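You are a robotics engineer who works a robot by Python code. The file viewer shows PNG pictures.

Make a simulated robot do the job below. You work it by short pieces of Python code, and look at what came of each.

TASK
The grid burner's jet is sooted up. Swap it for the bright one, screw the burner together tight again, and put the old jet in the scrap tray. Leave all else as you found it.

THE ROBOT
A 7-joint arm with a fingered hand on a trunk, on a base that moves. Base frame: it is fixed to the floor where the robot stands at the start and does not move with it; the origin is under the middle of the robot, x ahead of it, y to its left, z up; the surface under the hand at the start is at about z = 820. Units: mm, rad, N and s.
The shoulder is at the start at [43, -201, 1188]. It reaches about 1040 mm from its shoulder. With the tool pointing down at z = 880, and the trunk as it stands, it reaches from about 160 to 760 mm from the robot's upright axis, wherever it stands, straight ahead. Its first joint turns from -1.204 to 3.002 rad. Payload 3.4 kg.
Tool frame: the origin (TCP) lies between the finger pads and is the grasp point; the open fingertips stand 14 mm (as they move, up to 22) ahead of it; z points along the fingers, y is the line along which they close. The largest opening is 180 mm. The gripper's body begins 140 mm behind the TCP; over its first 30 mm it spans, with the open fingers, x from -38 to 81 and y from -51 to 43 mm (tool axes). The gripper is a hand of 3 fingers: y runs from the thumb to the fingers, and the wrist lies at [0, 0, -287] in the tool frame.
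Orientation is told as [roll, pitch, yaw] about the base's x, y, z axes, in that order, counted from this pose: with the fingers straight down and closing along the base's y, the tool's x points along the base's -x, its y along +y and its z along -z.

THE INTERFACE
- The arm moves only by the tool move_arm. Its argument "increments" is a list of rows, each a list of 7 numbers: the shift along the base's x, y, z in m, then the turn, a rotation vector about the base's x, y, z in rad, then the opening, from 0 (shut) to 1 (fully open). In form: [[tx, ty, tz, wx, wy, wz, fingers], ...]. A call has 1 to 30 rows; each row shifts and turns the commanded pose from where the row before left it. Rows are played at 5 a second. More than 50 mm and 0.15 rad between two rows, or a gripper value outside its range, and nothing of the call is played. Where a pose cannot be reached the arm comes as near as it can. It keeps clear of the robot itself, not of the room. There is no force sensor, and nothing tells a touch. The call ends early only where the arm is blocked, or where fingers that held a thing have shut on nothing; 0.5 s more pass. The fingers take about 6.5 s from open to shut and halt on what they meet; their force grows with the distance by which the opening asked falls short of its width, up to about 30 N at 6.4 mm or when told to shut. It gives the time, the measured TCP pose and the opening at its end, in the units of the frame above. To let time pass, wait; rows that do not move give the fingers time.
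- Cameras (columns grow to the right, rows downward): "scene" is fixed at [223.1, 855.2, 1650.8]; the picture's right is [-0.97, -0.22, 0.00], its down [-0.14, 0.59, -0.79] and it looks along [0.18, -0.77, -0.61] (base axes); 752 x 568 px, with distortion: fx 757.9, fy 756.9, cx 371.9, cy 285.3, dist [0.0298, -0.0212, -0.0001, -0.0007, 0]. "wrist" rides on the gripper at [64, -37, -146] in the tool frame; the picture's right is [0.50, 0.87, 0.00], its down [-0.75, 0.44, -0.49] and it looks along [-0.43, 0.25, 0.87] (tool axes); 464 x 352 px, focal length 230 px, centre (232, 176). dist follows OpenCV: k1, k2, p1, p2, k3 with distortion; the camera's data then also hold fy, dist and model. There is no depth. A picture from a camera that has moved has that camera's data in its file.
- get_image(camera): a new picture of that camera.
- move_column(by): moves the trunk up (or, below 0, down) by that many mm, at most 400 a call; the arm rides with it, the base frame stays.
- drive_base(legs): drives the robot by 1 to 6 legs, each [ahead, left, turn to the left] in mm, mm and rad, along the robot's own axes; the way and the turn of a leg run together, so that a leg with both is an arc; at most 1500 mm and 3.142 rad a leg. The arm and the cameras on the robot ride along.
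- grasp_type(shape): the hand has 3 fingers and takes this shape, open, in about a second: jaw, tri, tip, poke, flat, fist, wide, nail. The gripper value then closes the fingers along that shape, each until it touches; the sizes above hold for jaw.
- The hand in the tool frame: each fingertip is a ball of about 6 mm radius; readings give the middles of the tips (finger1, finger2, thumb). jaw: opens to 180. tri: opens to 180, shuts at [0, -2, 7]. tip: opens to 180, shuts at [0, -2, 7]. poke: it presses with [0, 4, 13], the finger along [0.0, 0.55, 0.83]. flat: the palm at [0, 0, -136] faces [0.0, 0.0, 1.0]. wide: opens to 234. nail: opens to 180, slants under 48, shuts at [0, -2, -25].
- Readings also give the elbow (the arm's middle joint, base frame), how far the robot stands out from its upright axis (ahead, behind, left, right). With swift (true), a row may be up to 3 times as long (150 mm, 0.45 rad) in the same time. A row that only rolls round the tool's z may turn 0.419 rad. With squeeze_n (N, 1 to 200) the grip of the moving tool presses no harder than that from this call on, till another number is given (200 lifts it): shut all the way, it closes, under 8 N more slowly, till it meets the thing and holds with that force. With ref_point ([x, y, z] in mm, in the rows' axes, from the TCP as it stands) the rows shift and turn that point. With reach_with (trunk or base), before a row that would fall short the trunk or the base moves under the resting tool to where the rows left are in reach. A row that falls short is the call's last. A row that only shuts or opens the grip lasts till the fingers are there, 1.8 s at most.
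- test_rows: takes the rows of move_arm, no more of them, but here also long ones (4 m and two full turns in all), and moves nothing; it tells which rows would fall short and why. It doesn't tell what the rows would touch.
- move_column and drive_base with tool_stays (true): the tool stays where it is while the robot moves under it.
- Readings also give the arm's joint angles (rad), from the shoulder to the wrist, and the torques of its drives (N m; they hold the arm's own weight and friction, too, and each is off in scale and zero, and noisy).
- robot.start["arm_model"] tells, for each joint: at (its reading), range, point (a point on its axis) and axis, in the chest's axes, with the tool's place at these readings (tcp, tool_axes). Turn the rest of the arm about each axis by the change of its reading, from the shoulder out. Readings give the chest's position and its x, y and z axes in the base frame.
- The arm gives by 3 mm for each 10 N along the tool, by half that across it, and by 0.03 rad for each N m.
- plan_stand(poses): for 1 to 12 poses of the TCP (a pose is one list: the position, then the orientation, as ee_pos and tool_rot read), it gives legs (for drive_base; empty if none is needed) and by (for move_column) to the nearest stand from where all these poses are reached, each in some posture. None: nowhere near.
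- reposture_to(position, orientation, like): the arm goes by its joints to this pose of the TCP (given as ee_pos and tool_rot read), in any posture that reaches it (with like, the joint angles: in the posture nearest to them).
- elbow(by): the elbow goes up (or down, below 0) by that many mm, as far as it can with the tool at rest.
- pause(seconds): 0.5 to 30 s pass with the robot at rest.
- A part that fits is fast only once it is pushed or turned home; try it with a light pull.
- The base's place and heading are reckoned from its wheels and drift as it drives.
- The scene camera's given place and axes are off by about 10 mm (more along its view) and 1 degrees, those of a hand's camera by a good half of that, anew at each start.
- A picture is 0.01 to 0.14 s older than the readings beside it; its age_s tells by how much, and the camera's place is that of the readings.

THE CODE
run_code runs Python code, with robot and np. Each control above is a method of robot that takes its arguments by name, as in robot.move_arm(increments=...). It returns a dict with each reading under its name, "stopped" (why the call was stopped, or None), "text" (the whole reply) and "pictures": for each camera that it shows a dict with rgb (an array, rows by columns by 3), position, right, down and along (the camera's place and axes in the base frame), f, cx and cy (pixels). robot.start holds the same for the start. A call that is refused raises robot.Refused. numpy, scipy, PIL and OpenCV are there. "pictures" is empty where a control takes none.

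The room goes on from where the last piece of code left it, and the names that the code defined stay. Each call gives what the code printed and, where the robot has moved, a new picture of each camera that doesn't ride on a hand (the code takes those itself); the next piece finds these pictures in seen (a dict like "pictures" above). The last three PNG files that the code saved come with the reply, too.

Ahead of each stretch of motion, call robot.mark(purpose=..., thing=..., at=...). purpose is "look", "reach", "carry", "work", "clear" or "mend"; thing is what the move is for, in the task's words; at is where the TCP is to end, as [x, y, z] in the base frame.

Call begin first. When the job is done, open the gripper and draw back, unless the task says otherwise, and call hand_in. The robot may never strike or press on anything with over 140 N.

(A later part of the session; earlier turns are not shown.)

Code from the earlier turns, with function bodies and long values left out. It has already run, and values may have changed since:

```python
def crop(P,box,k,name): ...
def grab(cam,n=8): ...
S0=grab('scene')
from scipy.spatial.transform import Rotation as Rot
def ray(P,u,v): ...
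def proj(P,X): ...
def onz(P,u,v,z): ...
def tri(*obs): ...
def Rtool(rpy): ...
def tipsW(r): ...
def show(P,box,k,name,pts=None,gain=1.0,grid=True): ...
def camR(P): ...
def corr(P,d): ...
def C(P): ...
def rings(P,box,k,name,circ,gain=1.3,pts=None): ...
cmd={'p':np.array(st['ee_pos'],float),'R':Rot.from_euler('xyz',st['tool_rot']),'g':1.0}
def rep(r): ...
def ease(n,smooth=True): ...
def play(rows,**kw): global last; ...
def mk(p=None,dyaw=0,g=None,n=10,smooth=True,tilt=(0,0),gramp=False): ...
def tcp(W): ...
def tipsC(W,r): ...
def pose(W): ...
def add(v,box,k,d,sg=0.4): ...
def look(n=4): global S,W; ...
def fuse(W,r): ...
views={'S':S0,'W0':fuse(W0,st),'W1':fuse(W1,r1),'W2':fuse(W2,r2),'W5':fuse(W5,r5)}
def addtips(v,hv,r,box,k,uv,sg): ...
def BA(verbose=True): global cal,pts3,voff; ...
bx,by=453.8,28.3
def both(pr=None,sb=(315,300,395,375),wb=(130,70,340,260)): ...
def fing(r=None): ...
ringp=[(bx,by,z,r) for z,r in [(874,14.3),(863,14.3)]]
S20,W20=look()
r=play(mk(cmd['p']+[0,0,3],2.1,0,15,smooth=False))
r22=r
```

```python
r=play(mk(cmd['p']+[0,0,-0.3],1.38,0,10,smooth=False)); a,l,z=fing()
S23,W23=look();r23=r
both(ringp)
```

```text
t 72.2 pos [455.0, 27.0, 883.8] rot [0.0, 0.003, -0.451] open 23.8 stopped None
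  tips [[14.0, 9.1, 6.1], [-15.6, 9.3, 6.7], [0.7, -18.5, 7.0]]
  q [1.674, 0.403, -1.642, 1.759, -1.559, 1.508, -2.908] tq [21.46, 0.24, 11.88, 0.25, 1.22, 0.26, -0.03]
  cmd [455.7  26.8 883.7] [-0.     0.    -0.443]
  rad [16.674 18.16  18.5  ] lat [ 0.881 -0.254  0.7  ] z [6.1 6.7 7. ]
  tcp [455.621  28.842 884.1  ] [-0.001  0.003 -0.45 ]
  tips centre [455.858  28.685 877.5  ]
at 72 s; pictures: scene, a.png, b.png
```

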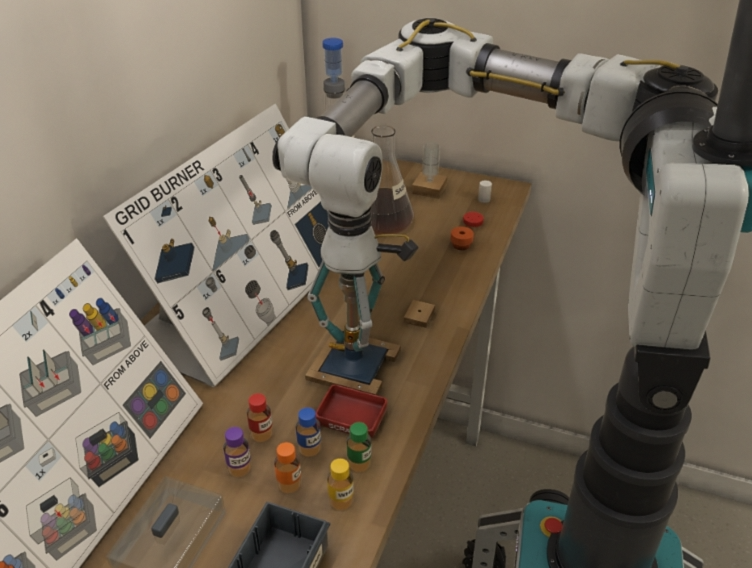

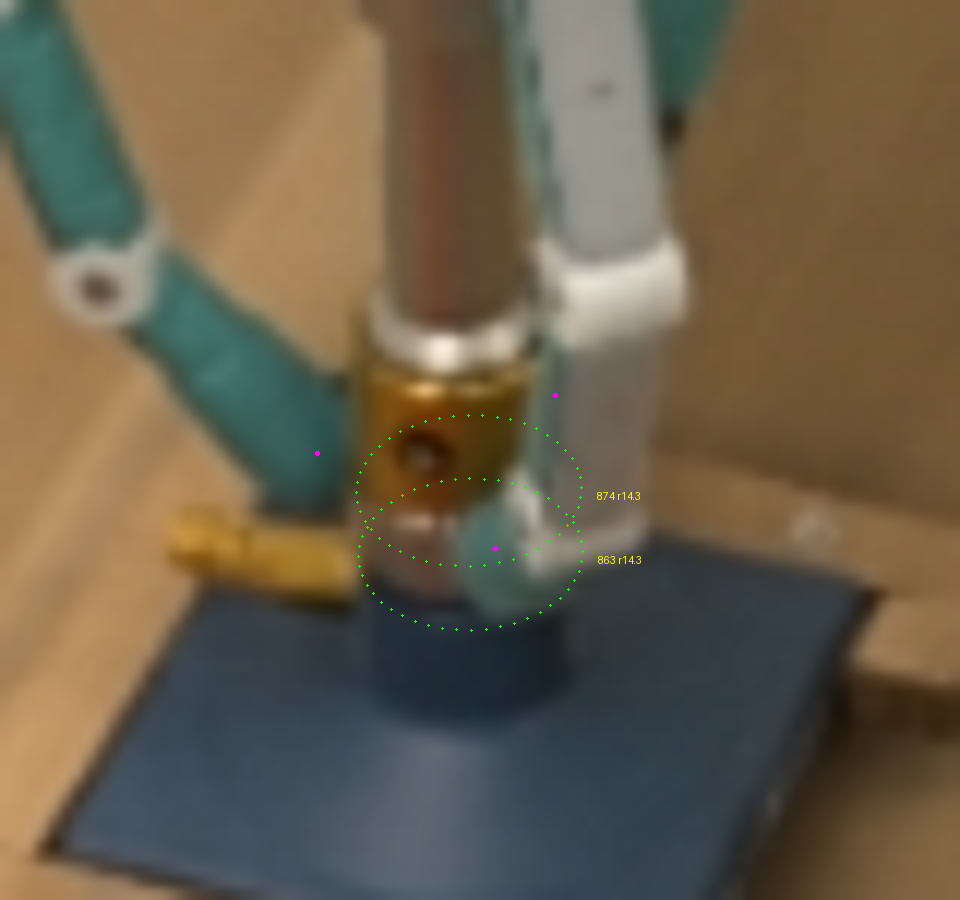

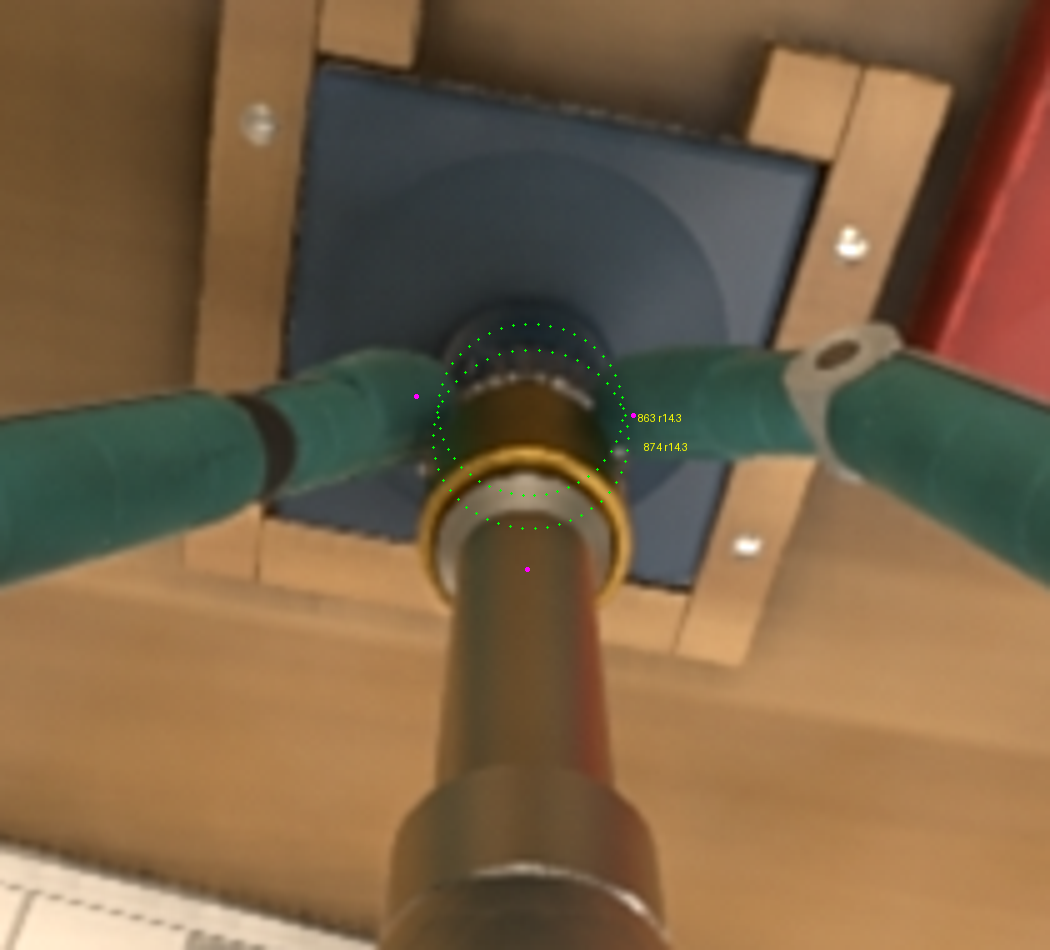

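```python
robot.mark(purpose='work',thing='burner barrel (unscrew, fourth stroke)',at=[bx,by,885])
r=play(mk([455.7,26.8,879.3],0,0,2)+[[0,0,0,0,0,0,38/180]])
r=play(mk(None,-5.74,38,19)); fing()
S24,W24=look();r24=r
r=play([[0,0,0,0,0,0,0]]*2,squeeze_n=10); a,l,z=fing()
r=play(mk(cmd['p']+[0,0,4.5],2.26,0,16,smooth=False)); a,l,z=fing()
S25,W25=look();r25=r
both(ringp)
rings(S24,(315,300,395,375),12,'c.png',ringp,1.5)
```

```text
t 73.6 pos [454.5, 26.9, 880.4] rot [0.0, 0.003, -0.451] open 37.1 stopped None
  tips [[22.6, 13.3, 8.1], [-22.8, 13.6, 7.0], [0.0, -24.1, 7.0]]
  q [1.67, 0.401, -1.646, 1.758, -1.562, 1.504, -2.908] tq [19.49, 0.58, 9.3, -0.27, 0.89, 0.11, 0.05]
  cmd [455.7  26.8 879.3] [-0.     0.    -0.443]
t 78.0 pos [454.6, 28.8, 881.3] rot [0.003, -0.006, 0.095] open 37.4 stopped None
  tips [[22.6, 13.3, 8.1], [-21.9, 12.7, 6.5], [0.0, -24.1, 7.0]]
  q [1.714, 0.4, -1.696, 1.763, -1.538, 1.461, 2.834] tq [19.25, 0.03, 9.08, -0.17, 0.76, 0.1, 0.02]
  cmd [455.7  26.8 879.3] [-0.   0.   0.1]
  rad [26.222 25.315 24.1  ] lat [ 0.218 -0.048  0.   ] z [8.1 6.5 7. ]
  tcp [455.738  28.581 880.846] [ 0.002 -0.004  0.095]
  tips centre [455.476  29.204 873.646]
t 79.4 pos [454.6, 28.5, 880.9] rot [0.003, -0.006, 0.096] open 25.3 stopped None
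  tips [[16.1, 8.8, 7.6], [-14.5, 8.9, 7.2], [-0.2, -18.1, 6.7]]
  q [1.714, 0.4, -1.696, 1.765, -1.538, 1.461, 2.833] tq [19.98, 0.24, 10.14, 0.44, 0.73, -0.12, 0.01]
  cmd [455.7  26.8 879.3] [-0.   0.   0.1]
  rad [18.343 17.007 18.1  ] lat [-0.429 -0.457 -0.2  ] z [7.6 7.2 6.7]
t 83.2 pos [454.8, 27.5, 886.0] rot [-0.003, -0.005, 2.359] open 24.5 stopped None
  tips [[16.1, 8.8, 7.6], [-14.5, 8.9, 7.2], [-0.2, -18.1, 6.7]]
  q [1.696, 0.405, -1.665, 1.763, -1.541, 1.485, 0.569] tq [19.79, 0.9, 9.98, 0.22, 0.79, 0.06, 0.08]
  cmd [455.7  26.8 883.8] [-0.    0.    2.36]
  rad [18.343 17.007 18.1  ] lat [-0.429 -0.457 -0.2  ] z [7.6 7.2 6.7]
  tcp [453.553  28.501 885.942] [-0.002 -0.005  2.357]
  tips centre [453.962  28.298 878.774]
at 83 s; pictures: scene, a.png, b.png, c.png
```

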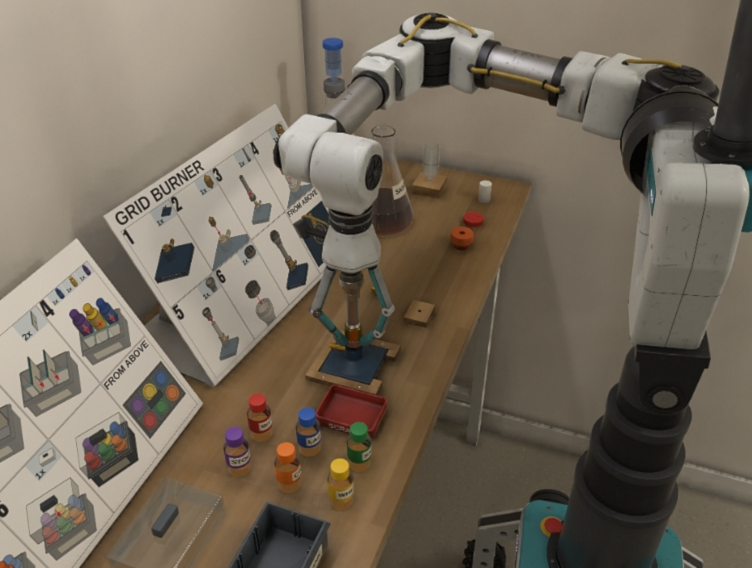

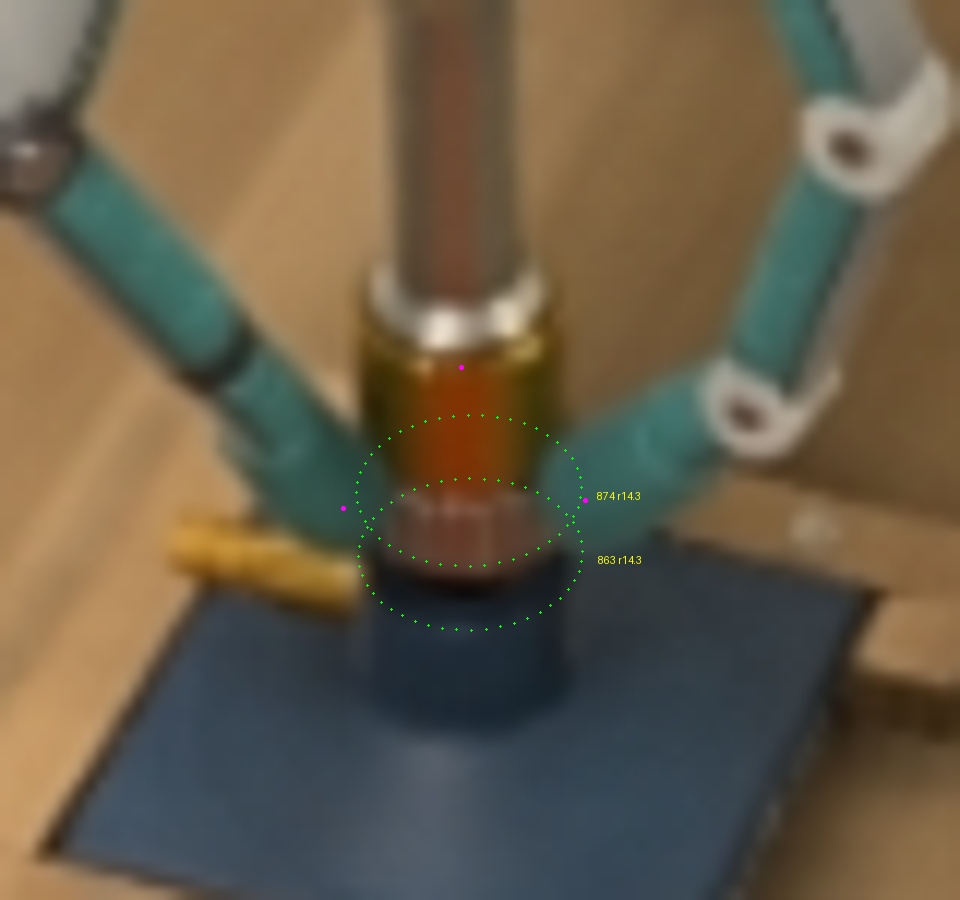

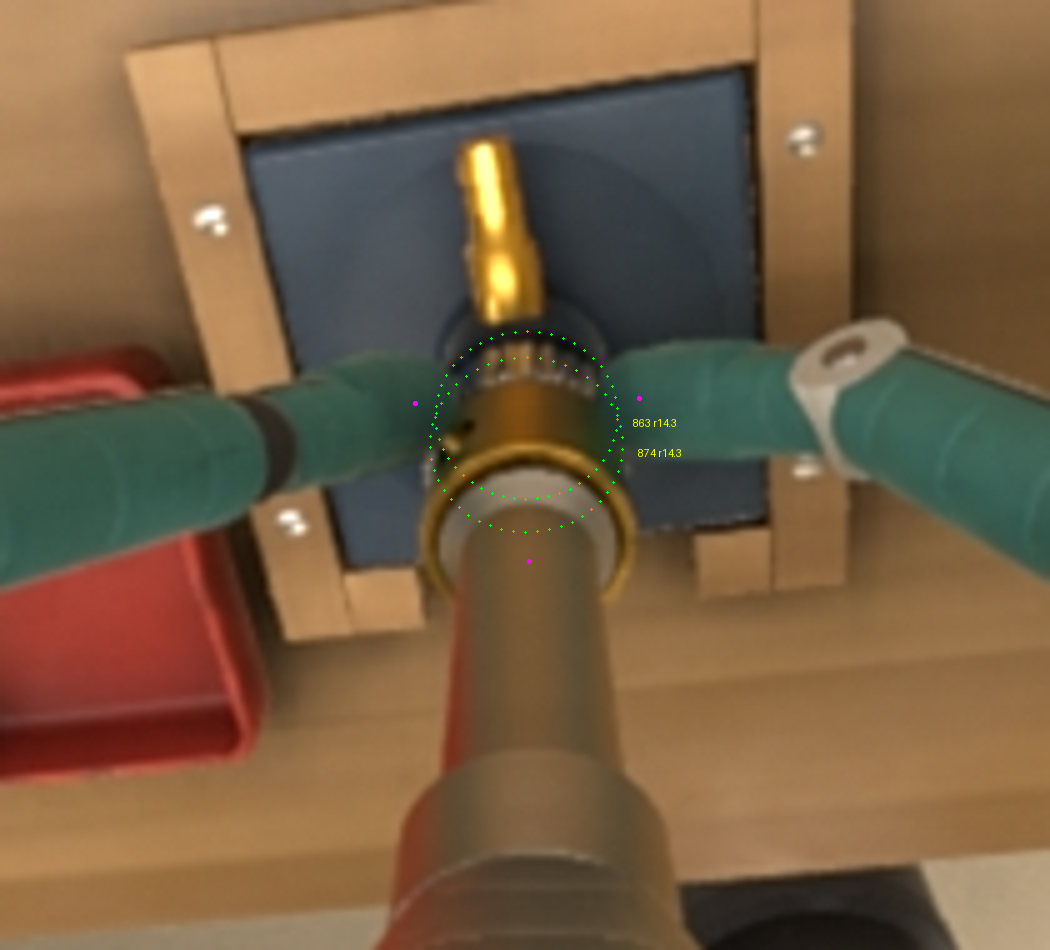

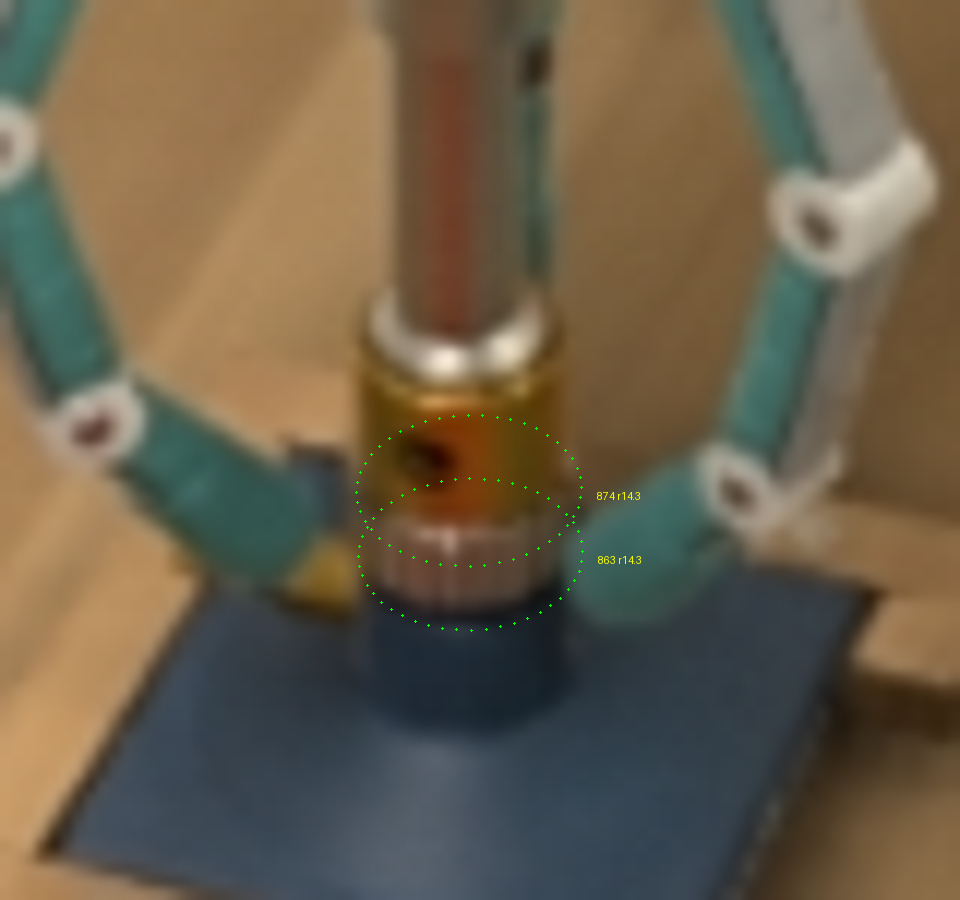

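```python
Sc=C(S0)
for n,(u,v) in dict(edge1=(462,360),edge2=(497,272),edge3=(531,183),orange=(461,243),red=(473,220),flask=(383,218),blockc=(404,322),blockd=(427,326)).items(): print(n,onz(Sc,u,v,821.5))
for n,(u,v) in dict(t1=(333,385),t2=(387,399),t3=(374,434),t4=(316,414)).items(): print(n,onz(Sc,u,v,840))
robot.mark(purpose='carry',thing='burner barrel with collar, head and grid',at=[385,-220,835])
r=play(mk(cmd['p']+[0,0,42],0,0,10)); a,l,z=fing()
S26,W26=look();r26=r
both([],sb=(305,245,405,375))
```

```text
edge1 [291.967 -23.051 821.5  ]
edge2 [ 262.777 -267.938  821.5  ]
edge3 [ 225.73  -604.041  821.5  ]
orange [ 339.727 -345.175  821.5  ]
red [ 327.898 -430.87   821.5  ]
flask [ 504.941 -397.263  821.5  ]
blockc [399.588 -92.374 821.5  ]
blockd [360.242 -91.109 821.5  ]
t1 [469.848  94.077 840.   ]
t2 [385.337 103.464 840.   ]
t3 [388.493 172.405 840.   ]
t4 [477.775 155.223 840.   ]
t 85.7 pos [455.4, 28.4, 928.2] rot [-0.003, -0.005, 2.357] open 24.5 stopped None
  tips [[16.1, 8.8, 7.6], [-14.5, 8.9, 7.2], [-0.2, -18.1, 6.7]]
  q [1.765, 0.407, -1.637, 1.759, -1.47, 1.529, 0.562] tq [20.91, 1.64, 9.86, -0.25, 0.98, 0.0, -0.04]
  cmd [455.7  26.8 925.8] [-0.    0.    2.36]
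  rad [18.343 17.007 18.1  ] lat [-0.429 -0.457 -0.2  ] z [7.6 7.2 6.7]
  tcp [454.421  28.171 927.979] [-0.    -0.008  2.356]
  tips centre [454.808  27.975 920.809]
at 86 s; pictures: scene, a.png, b.png
```

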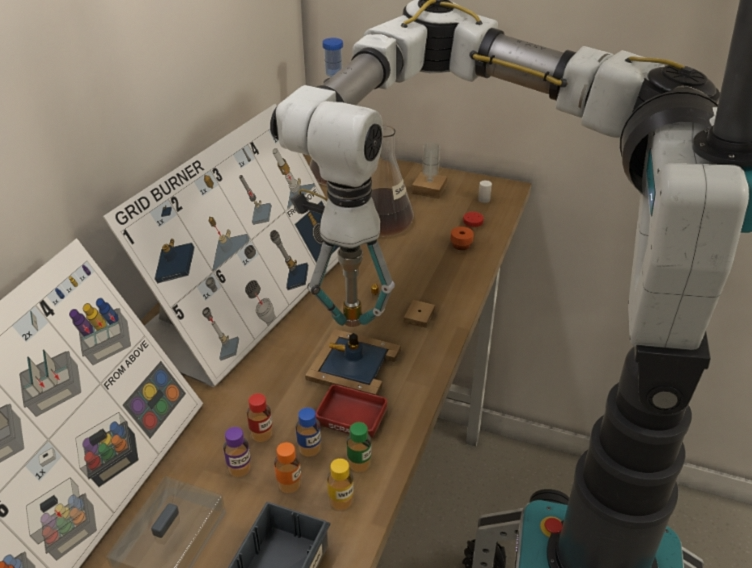

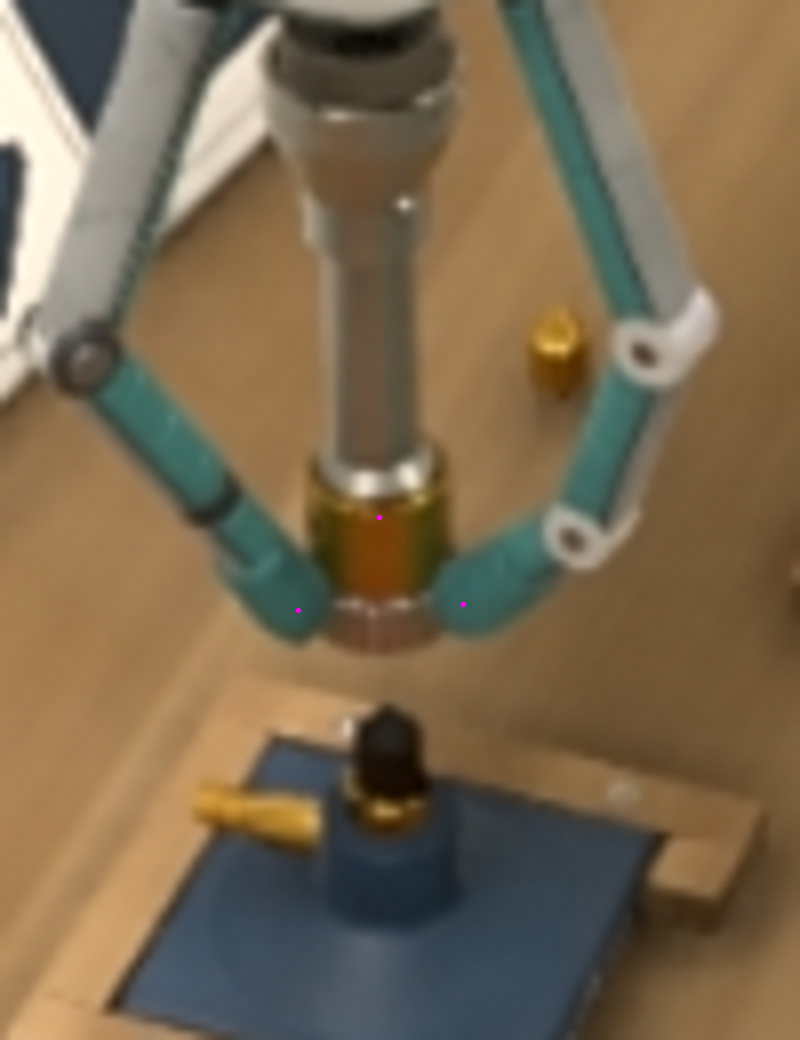

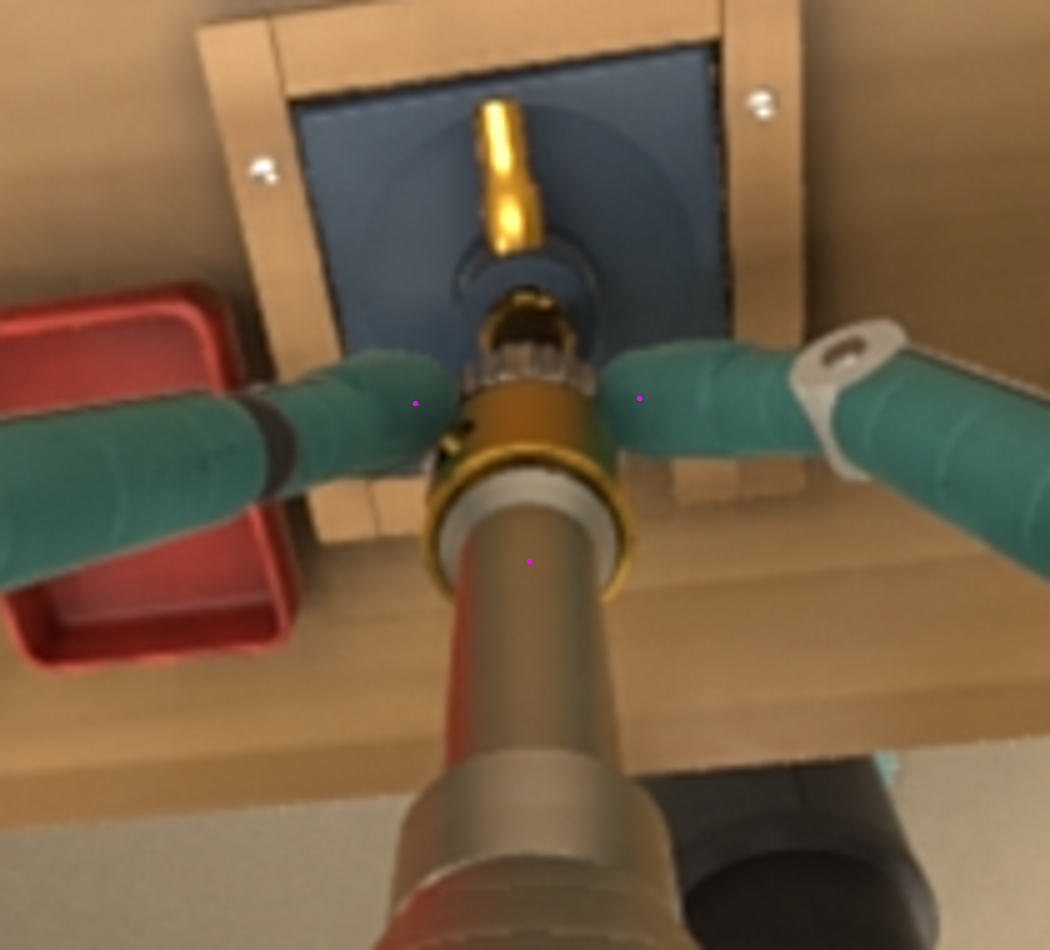

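```python
from scipy.interpolate import PchipInterpolator
def path(pts,n,dyaw=0,g=None,tilt=(0,0)):
    # smooth Bezier through control points, from the commanded place
    Pn=np.array([cmd['p']]+[np.array(p,float) for p in pts]); t=np.linspace(0,1,400)
    from math import comb
    m=len(Pn)-1; B=sum(comb(m,i)*((1-t)**(m-i)*t**i)[:,None]*Pn[i] for i in range(m+1))
    L=np.r_[0,np.cumsum(np.linalg.norm(np.diff(B,axis=0),axis=1))]; s=ease(n)
    Q=np.c_[[np.interp(s*L[-1],L,B[:,i]) for i in range(3)]].T
    g=cmd['g'] if g is None else g/180
    return [[*(d/1000),tilt[0]*a,tilt[1]*a,dyaw*a,g] for d,a in zip(np.diff(Q,axis=0),np.diff(s))]
rows=path([(420,-100,935),(384,-218,935),(384,-218,848)],24)
t=robot.test_rows(increments=np.array(rows+[[0,0,-0.016,0,0,0,0],[0,0,0.16,0,0,0,0]]).tolist()); print(t['text'])
if 'fall short' not in t['text'] or 'none' in t['text'].lower():
    r=play(rows); fing()
    S27,W27=look();r27=r
    both([],sb=(375,185,485,315),wb=(0,0,464,352))
    show(S,(325,325,380,370),20,'c.png',gain=1.6)
```

```text
every row is in reach
fingertips at the last pose, as now bent (base frame): [[388.0, -234.0, 987.0], [366.0, -212.0, 987.0], [396.0, -203.0, 987.0]]
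t 90.9 pos [382.7, -216.5, 849.4] rot [-0.003, -0.005, 2.357] open 24.7 stopped None
  tips [[16.1, 8.8, 7.6], [-14.5, 8.9, 7.2], [-0.4, -17.0, 7.0]]
  q [1.648, 1.129, -1.719, 2.175, -1.653, 1.45, 0.265] tq [12.16, 1.42, 7.91, 1.15, 0.81, 0.04, -0.02]
  cmd [ 384. -218.  848.] [-0.    0.    2.36]
  rad [18.343 17.007 17.   ] lat [-0.429 -0.457 -0.4  ] z [7.6 7.2 7. ]
  tcp [ 382.242 -215.562  849.679] [-0.001 -0.007  2.356]
  tips centre [ 382.332 -215.969  842.41 ]
at 91 s; pictures: scene, a.png, b.png, c.png
```

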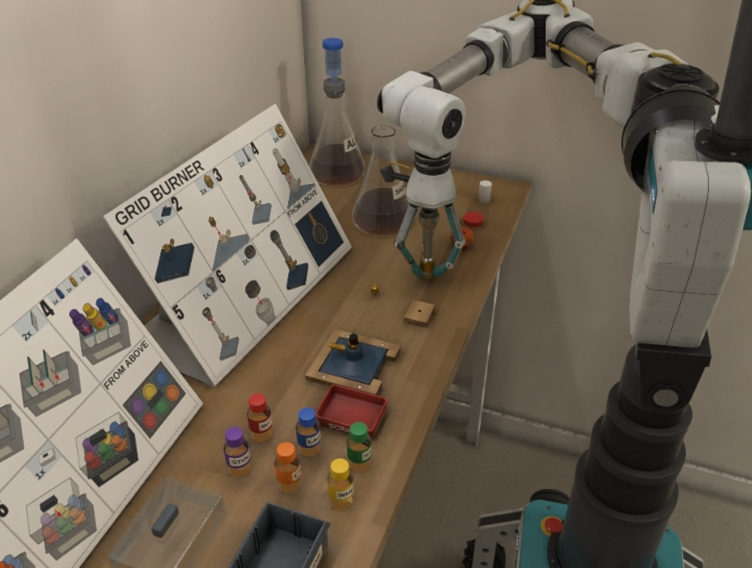

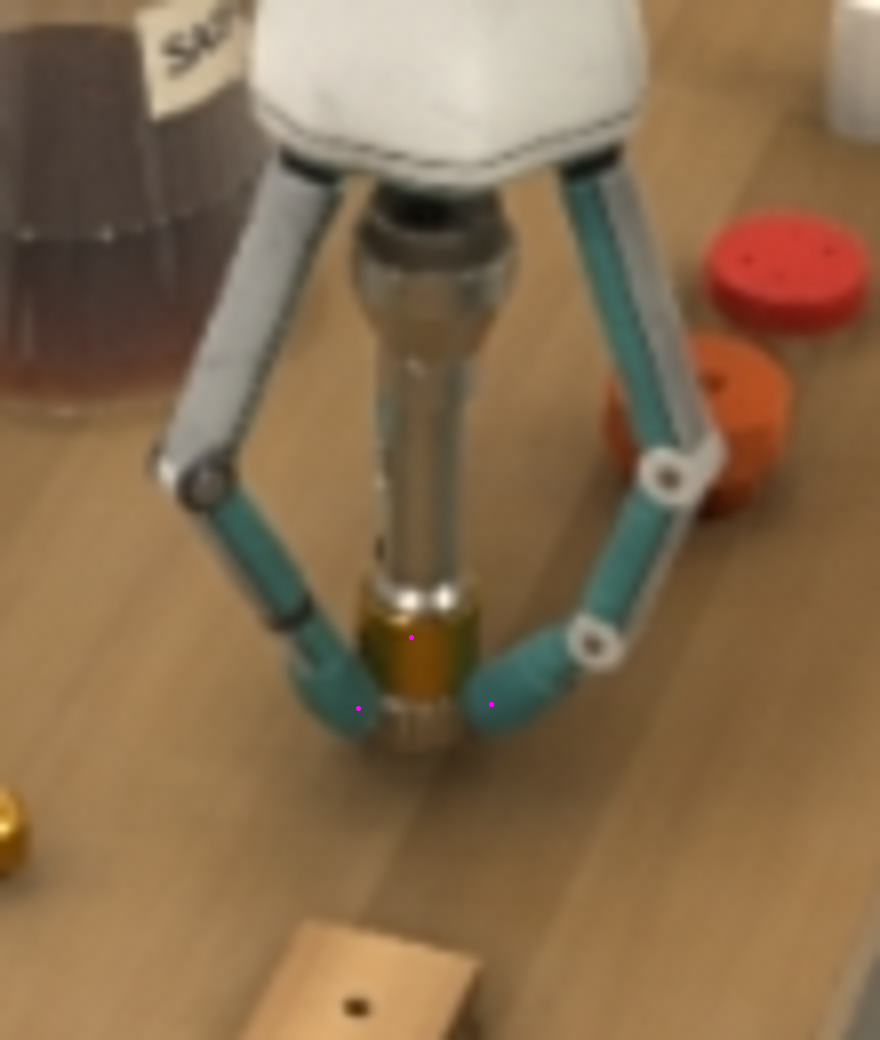

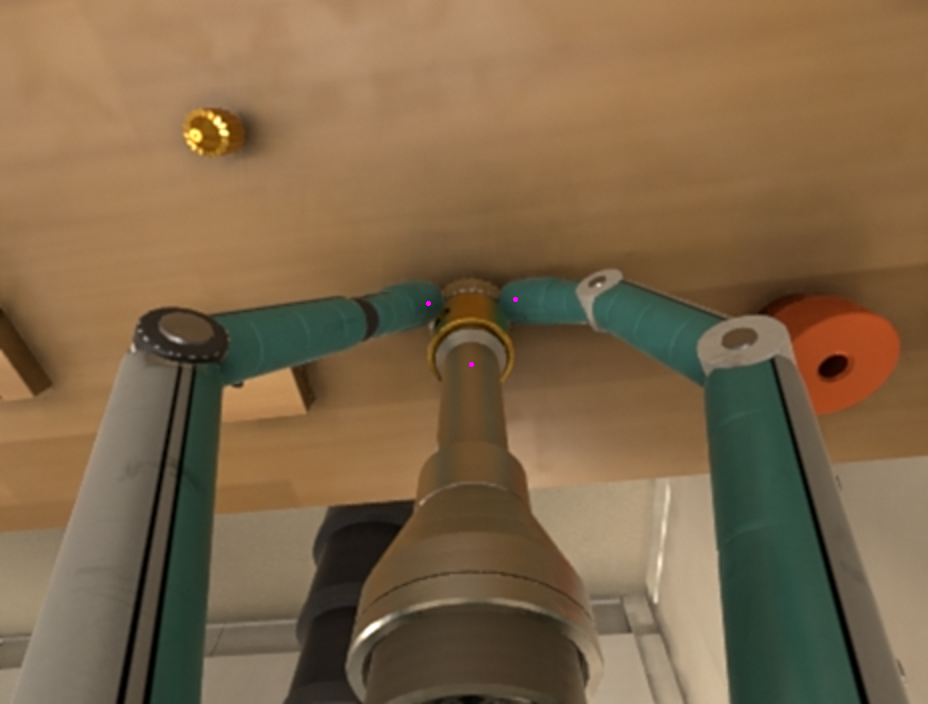

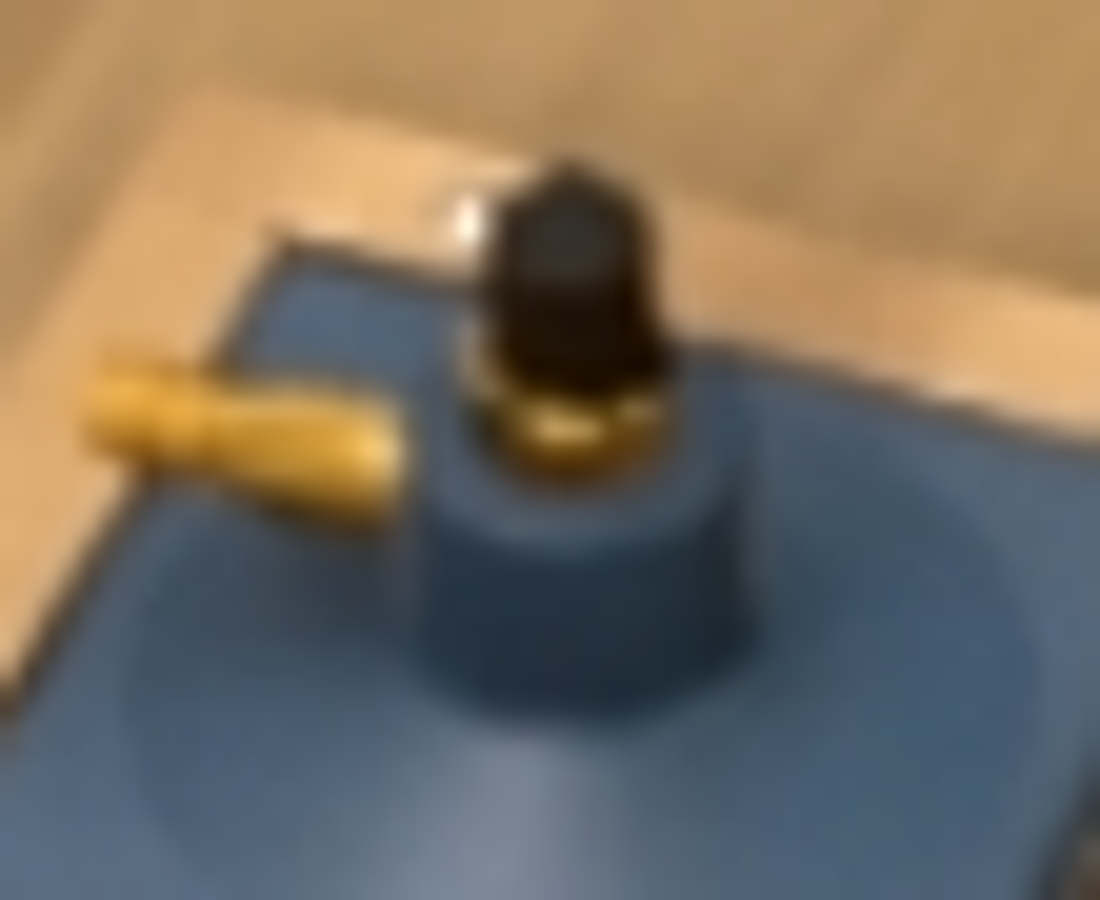

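```python
AM=robot.start['arm_model']
def fk(r):
    q=np.array(r['joint angles'])-AM['at']; R=np.eye(3); t=np.zeros(3); ax=[];pt=[]
    for i in range(7):
        a=R@AM['axis'][i]; p=R@AM['point'][i]+t; ax.append(a);pt.append(p)
        Ri=Rot.from_rotvec(a/np.linalg.norm(a)*q[i]).as_matrix(); R=Ri@R; t=Ri@(t-p)+p
    Cx=np.array(r['chest axes']).T; c=np.array(r['chest position'])
    P=Cx@(R@AM['tcp']+t)+c
    J=np.array([np.r_[np.cross(Cx@a,P-(Cx@p+c))/1000,Cx@a] for a,p in zip(ax,pt)])
    return P,J
sgT=np.array([.7,.5,.5,.6,.12,.12,.06])
def force(r,ref):
    P,J=fk(r); d=np.array(r['joint torques'])-np.mean([x['joint torques'] for x in ref],0)
    F=np.linalg.lstsq(J[:,:3]/sgT[:,None],d/sgT,rcond=None)[0]; print('  force by hand',F); return F
force(r22,[r25]);force(r23,[r25]);
ra=play(mk(cmd['p']+[0,0,-9],0,0,4)); force(ra,[r27])
for i in range(5):
    r=play(mk(cmd['p']+[0,0,-1.5],0,0,1)); F=force(r,[r27,ra]); fing()
    if F[2]<-4: break
S28,W28=look();r28=r
both([],sb=(375,185,485,315))
```

```text
force by hand [-0.486  0.489  4.044]
  force by hand [-0.593 -0.36   4.943]
t 92.0 pos [381.8, -217.2, 842.7] rot [-0.003, -0.005, 2.357] open 24.4 stopped None
  tips [[16.1, 8.8, 7.6], [-14.5, 8.9, 7.2], [-0.2, -17.2, 6.6]]
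  q [1.632, 1.126, -1.724, 2.173, -1.67, 1.438, 0.267] tq [13.66, 1.07, 8.08, 0.95, 0.81, -0.02, -0.02]
  cmd [ 384. -218.  839.] [-0.    0.    2.36]
  force by hand [0.451 0.015 1.606]
t 92.6 pos [382.6, -216.4, 839.6] rot [-0.003, -0.005, 2.357] open 24.4 stopped None
  tips [[16.1, 8.8, 7.6], [-14.5, 8.9, 7.2], [-0.2, -17.2, 6.6]]
  q [1.628, 1.127, -1.726, 2.171, -1.674, 1.435, 0.265] tq [13.22, 0.28, 8.11, 0.85, 0.74, 0.01, 0.07]
  cmd [ 384.  -218.   837.5] [-0.    0.    2.36]
  force by hand [0.284 0.073 0.108]
  rad [18.343 17.007 17.2  ] lat [-0.429 -0.457 -0.2  ] z [7.6 7.2 6.6]
t 93.0 pos [382.8, -216.4, 839.5] rot [-0.003, -0.005, 2.357] open 24.4 stopped None
  tips [[16.1, 8.8, 7.6], [-14.5, 8.9, 7.2], [-0.2, -17.2, 6.6]]
  q [1.628, 1.127, -1.726, 2.169, -1.674, 1.433, 0.265] tq [13.54, -0.37, 8.68, 1.36, 0.63, 0.06, -0.11]
  cmd [ 384. -218.  836.] [-0.    0.    2.36]
  force by hand [ 0.643 -0.128  1.022]
  rad [18.343 17.007 17.2  ] lat [-0.429 -0.457 -0.2  ] z [7.6 7.2 6.6]
t 93.5 pos [383.2, -217.2, 837.0] rot [-0.003, -0.005, 2.357] open 24.4 stopped None
  tips [[16.1, 8.8, 7.6], [-14.5, 8.9, 7.2], [-0.2, -17.2, 6.6]]
  q [1.623, 1.124, -1.728, 2.169, -1.679, 1.431, 0.267] tq [13.12, 0.77, 7.76, 1.33, 0.82, 0.07, 0.22]
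  cmd [ 384.  -218.   834.5] [-0.    0.    2.36]
  force by hand [-0.192 -0.02  -0.157]
  rad [18.343 17.007 17.2  ] lat [-0.429 -0.457 -0.2  ] z [7.6 7.2 6.6]
t 93.9 pos [383.1, -217.2, 836.6] rot [-0.003, -0.005, 2.357] open 24.4 stopped None
  tips [[16.1, 8.8, 7.6], [-14.5, 8.9, 7.2], [-0.2, -17.2, 6.6]]
  q [1.621, 1.126, -1.728, 2.169, -1.681, 1.429, 0.267] tq [13.04, 0.76, 7.05, 2.2, 0.7, 0.14, 0.03]
  cmd [ 384. -218.  833.] [-0.    0.    2.36]
  force by hand [-0.377 -0.187 -1.601]
  rad [18.343 17.007 17.2  ] lat [-0.429 -0.457 -0.2  ] z [7.6 7.2 6.6]
t 94.3 pos [382.8, -216.1, 835.7] rot [-0.003, -0.005, 2.357] open 24.5 stopped None
  tips [[15.3, 9.2, 7.4], [-14.5, 8.9, 7.2], [-0.2, -17.2, 6.6]]
  q [1.621, 1.124, -1.728, 2.168, -1.681, 1.428, 0.265] tq [11.74, -0.28, 6.41, 1.35, 0.26, -0.02, 0.0]
  cmd [ 384.  -218.   831.5] [-0.    0.    2.36]
  force by hand [ 0.561  0.188 -5.611]
  rad [17.85  17.007 17.2  ] lat [ 0.317 -0.457 -0.2  ] z [7.4 7.2 6.6]
  tcp [ 382.724 -216.405  835.869] [-0.002 -0.005  2.356]
  tips centre [ 382.636 -216.724  828.801]
at 94 s; pictures: scene, a.png, b.png
```

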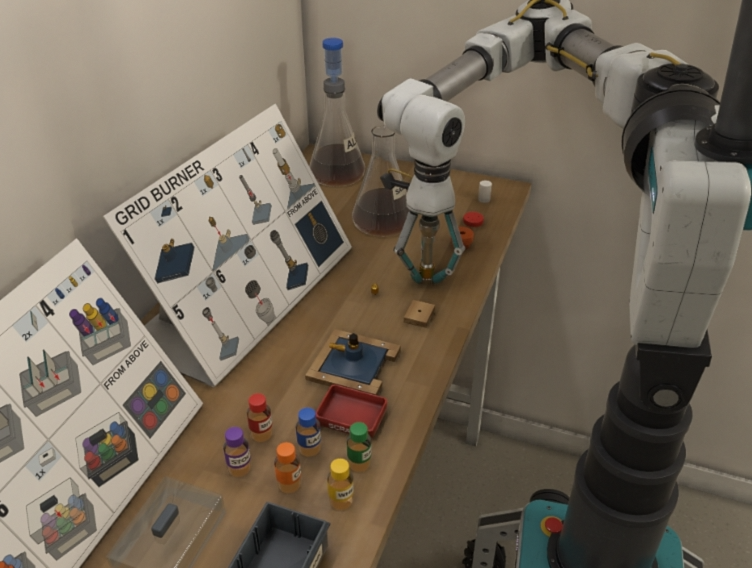

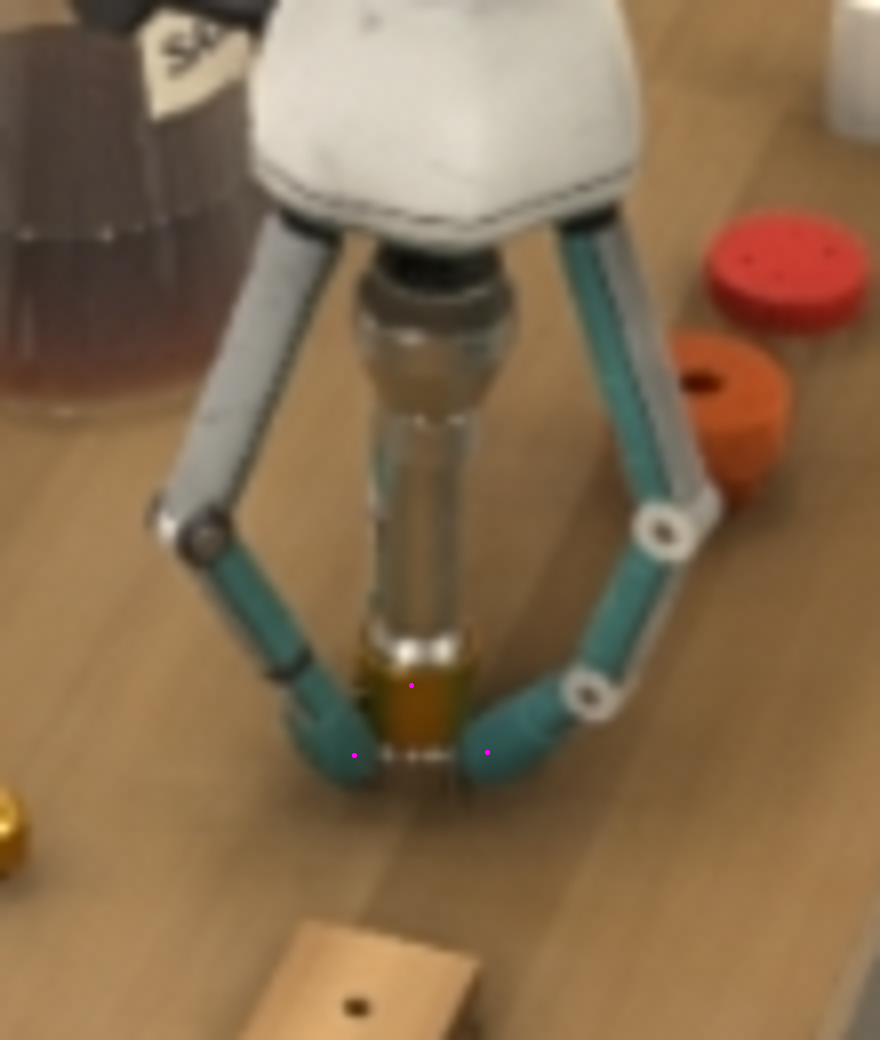

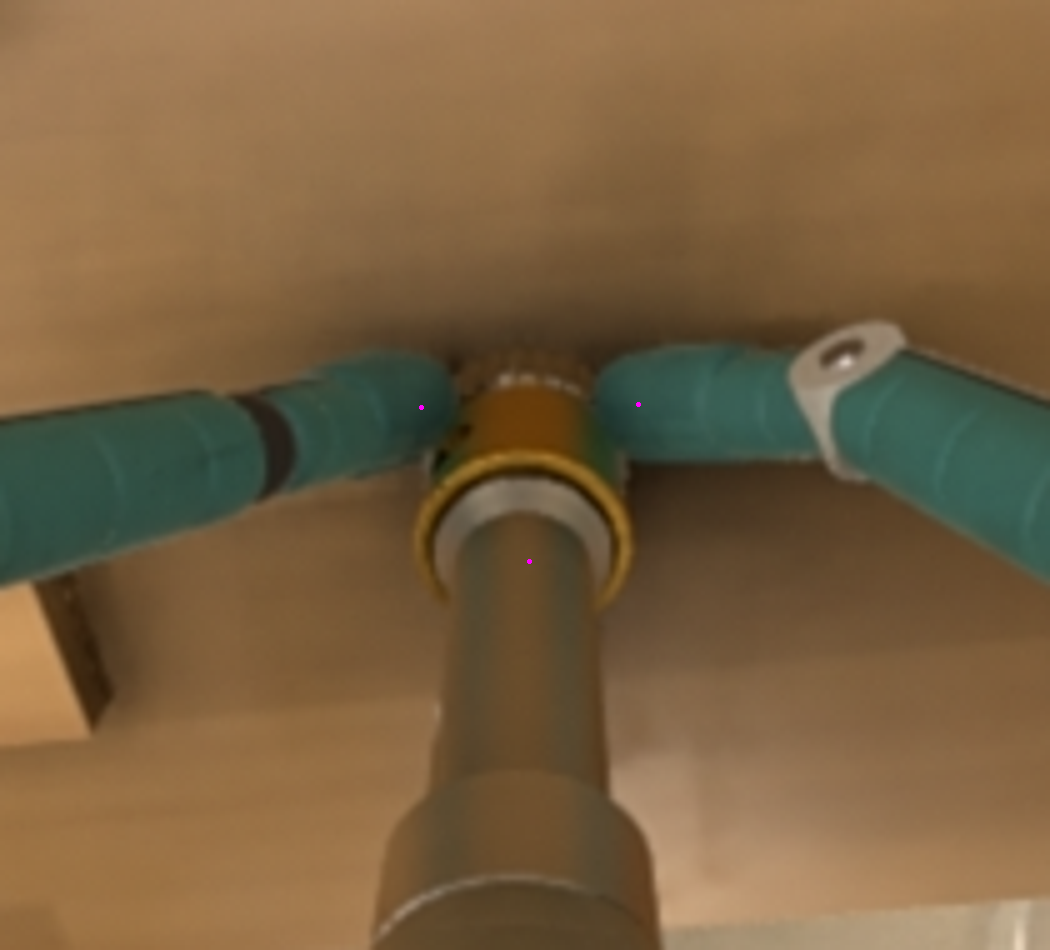

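```python
robot.mark(purpose='clear',thing='burner barrel',at=[383,-216.5,990])
r=play([[0,0,0.001,0,0,0,30/180],[0,0,0.0005,0,0,0,36/180],[0,0,0.001,0,0,0,44/180],[0,0,0.004,0,0,0,58/180],[0,0,0.006,0,0,0,58/180]]); fing()
S29,W29=look();r29=r
sx,sy=382.7,-216.7
sprof=[(sx,sy,z-40,r) for z,r in [(995,14.7),(987,17.7),(951,11),(902,8),(897,13.2),(874,14.3),(863,14.3)]]
both(sprof,sb=(375,185,485,315),wb=(100,80,360,352))
```

```text
t 96.4 pos [382.7, -217.7, 846.2] rot [-0.003, -0.005, 2.357] open 58.5 stopped None
  tips [[29.9, 18.1, 6.9], [-30.8, 17.1, 6.3], [-0.3, -35.5, 6.2]]
  q [1.634, 1.127, -1.714, 2.173, -1.663, 1.447, 0.267] tq [13.22, 1.04, 8.32, 2.62, 0.82, 0.05, 0.04]
  cmd [ 384. -218.  844.] [-0.    0.    2.36]
  rad [34.943 35.223 35.5  ] lat [ 0.725  0.591 -0.3  ] z [6.9 6.3 6.2]
  tcp [ 381.283 -215.238  847.612] [-0.002 -0.006  2.355]
  tips centre [ 381.053 -214.848  841.149]
at 96 s; pictures: scene, a.png, b.png
```

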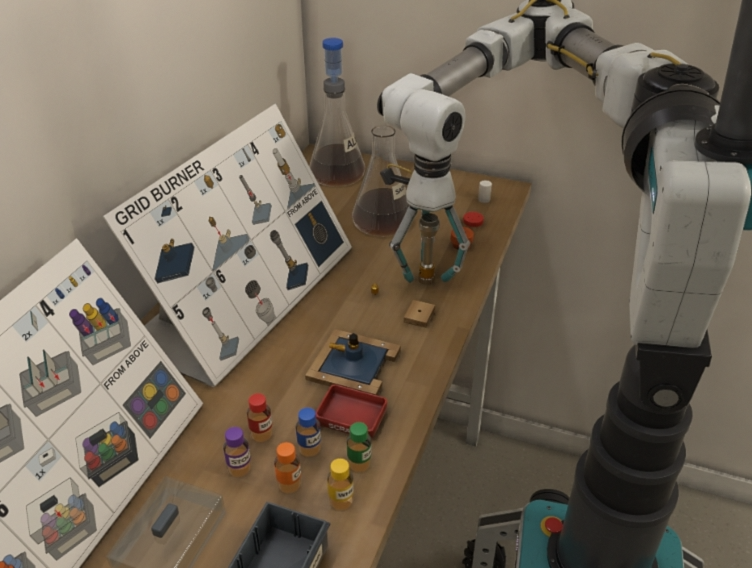

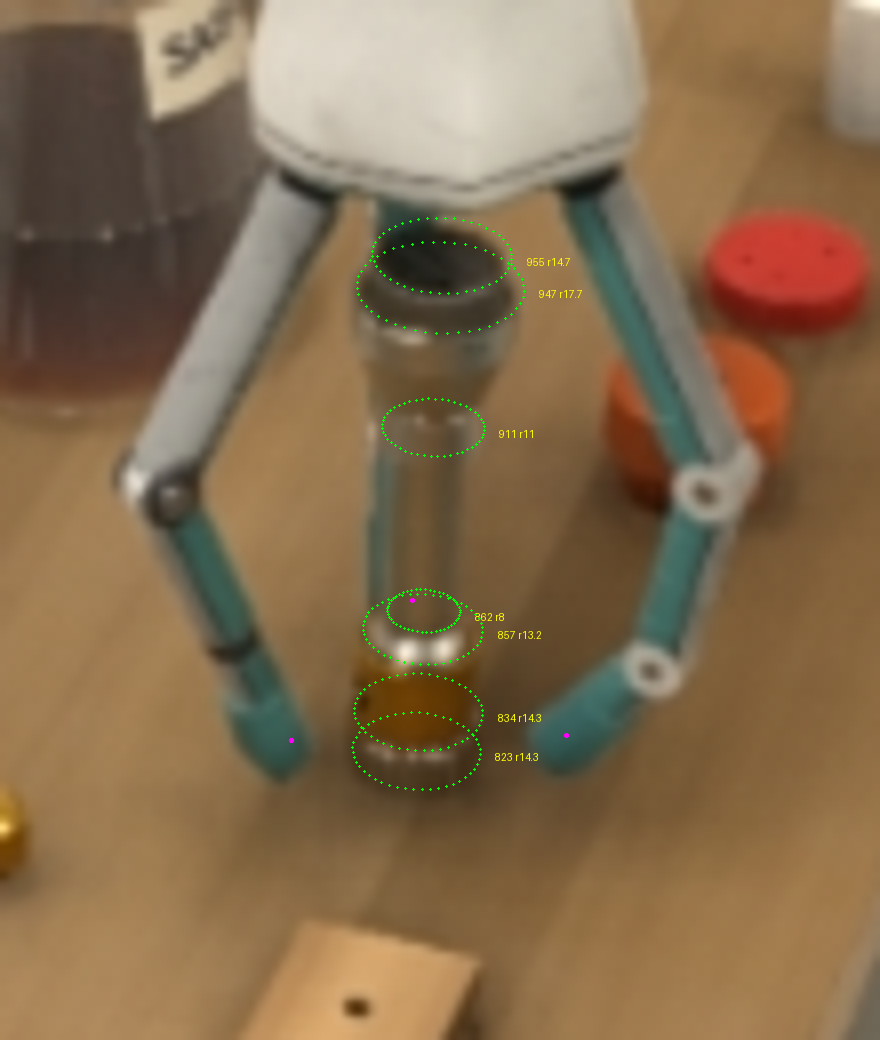

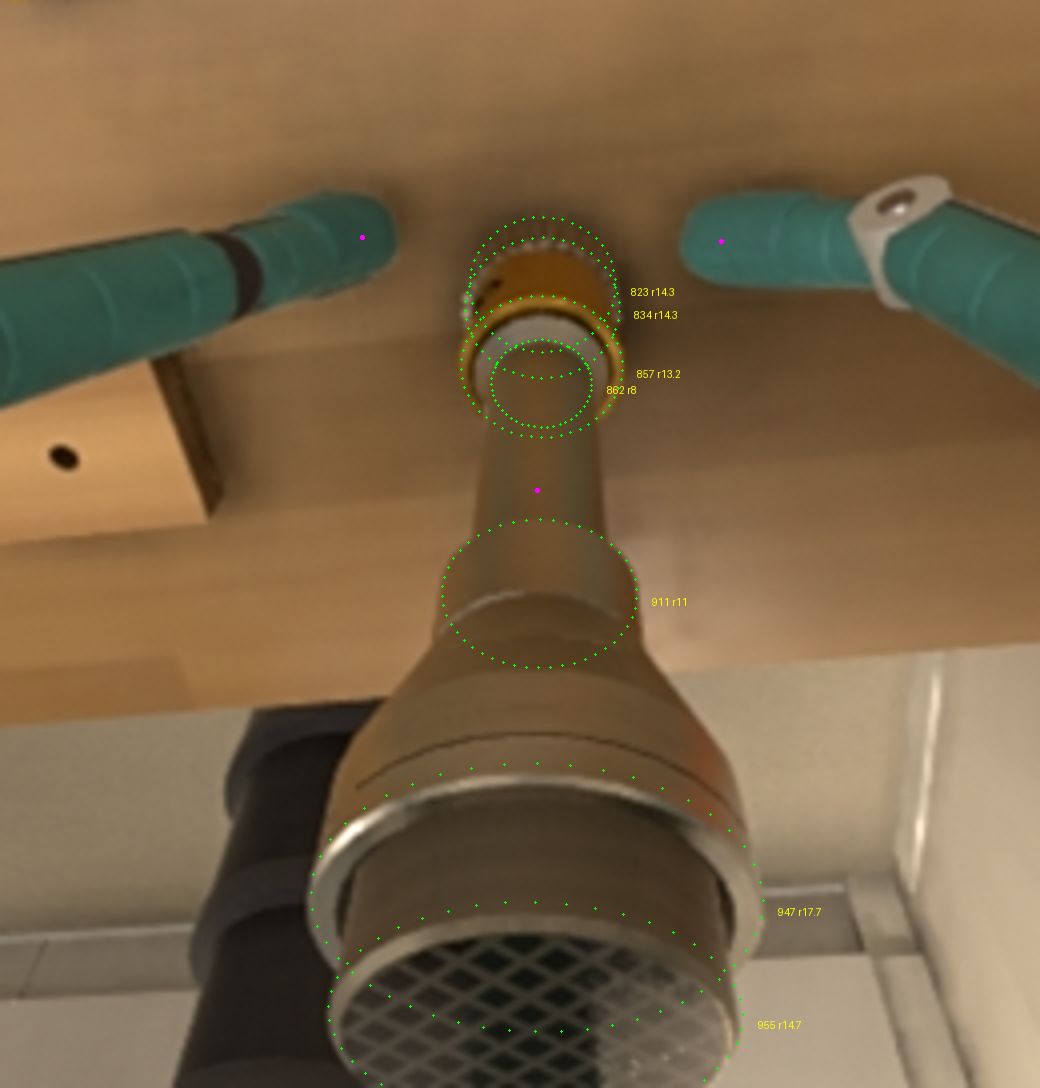

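```python
bx,by=454.3,28.8
rings(S29,(325,325,380,370),20,'a.png',[(bx,by,z,r) for z,r in [(889,1.5),(882,6.5),(870,6.5),(869,8),(863,13.5),(845.5,14)]],1.6)
W27f=fuse(W27,r27)
X,e=tri((C(S0),320+602/11,260+264/11),(C(W27f),195/2,135/2),(C(views['W0']),110+105/8,20+183/8)); print(X,e)
jx,jy=X[:2]
jp=[(jx,jy,z,r) for z,r in [(848,1.5),(841,6.5),(829,6.5),(823,3)]]
rings(S29,(360,275,390,305),30,'b.png',jp,1.6)
rings(W27f,(80,40,140,90),18,'c.png',jp,1.3)
```

```text
[ 464.344 -153.234  844.922] [0.07, 0.86, 0.85]
at 96 s; pictures: a.png, b.png, c.png
```

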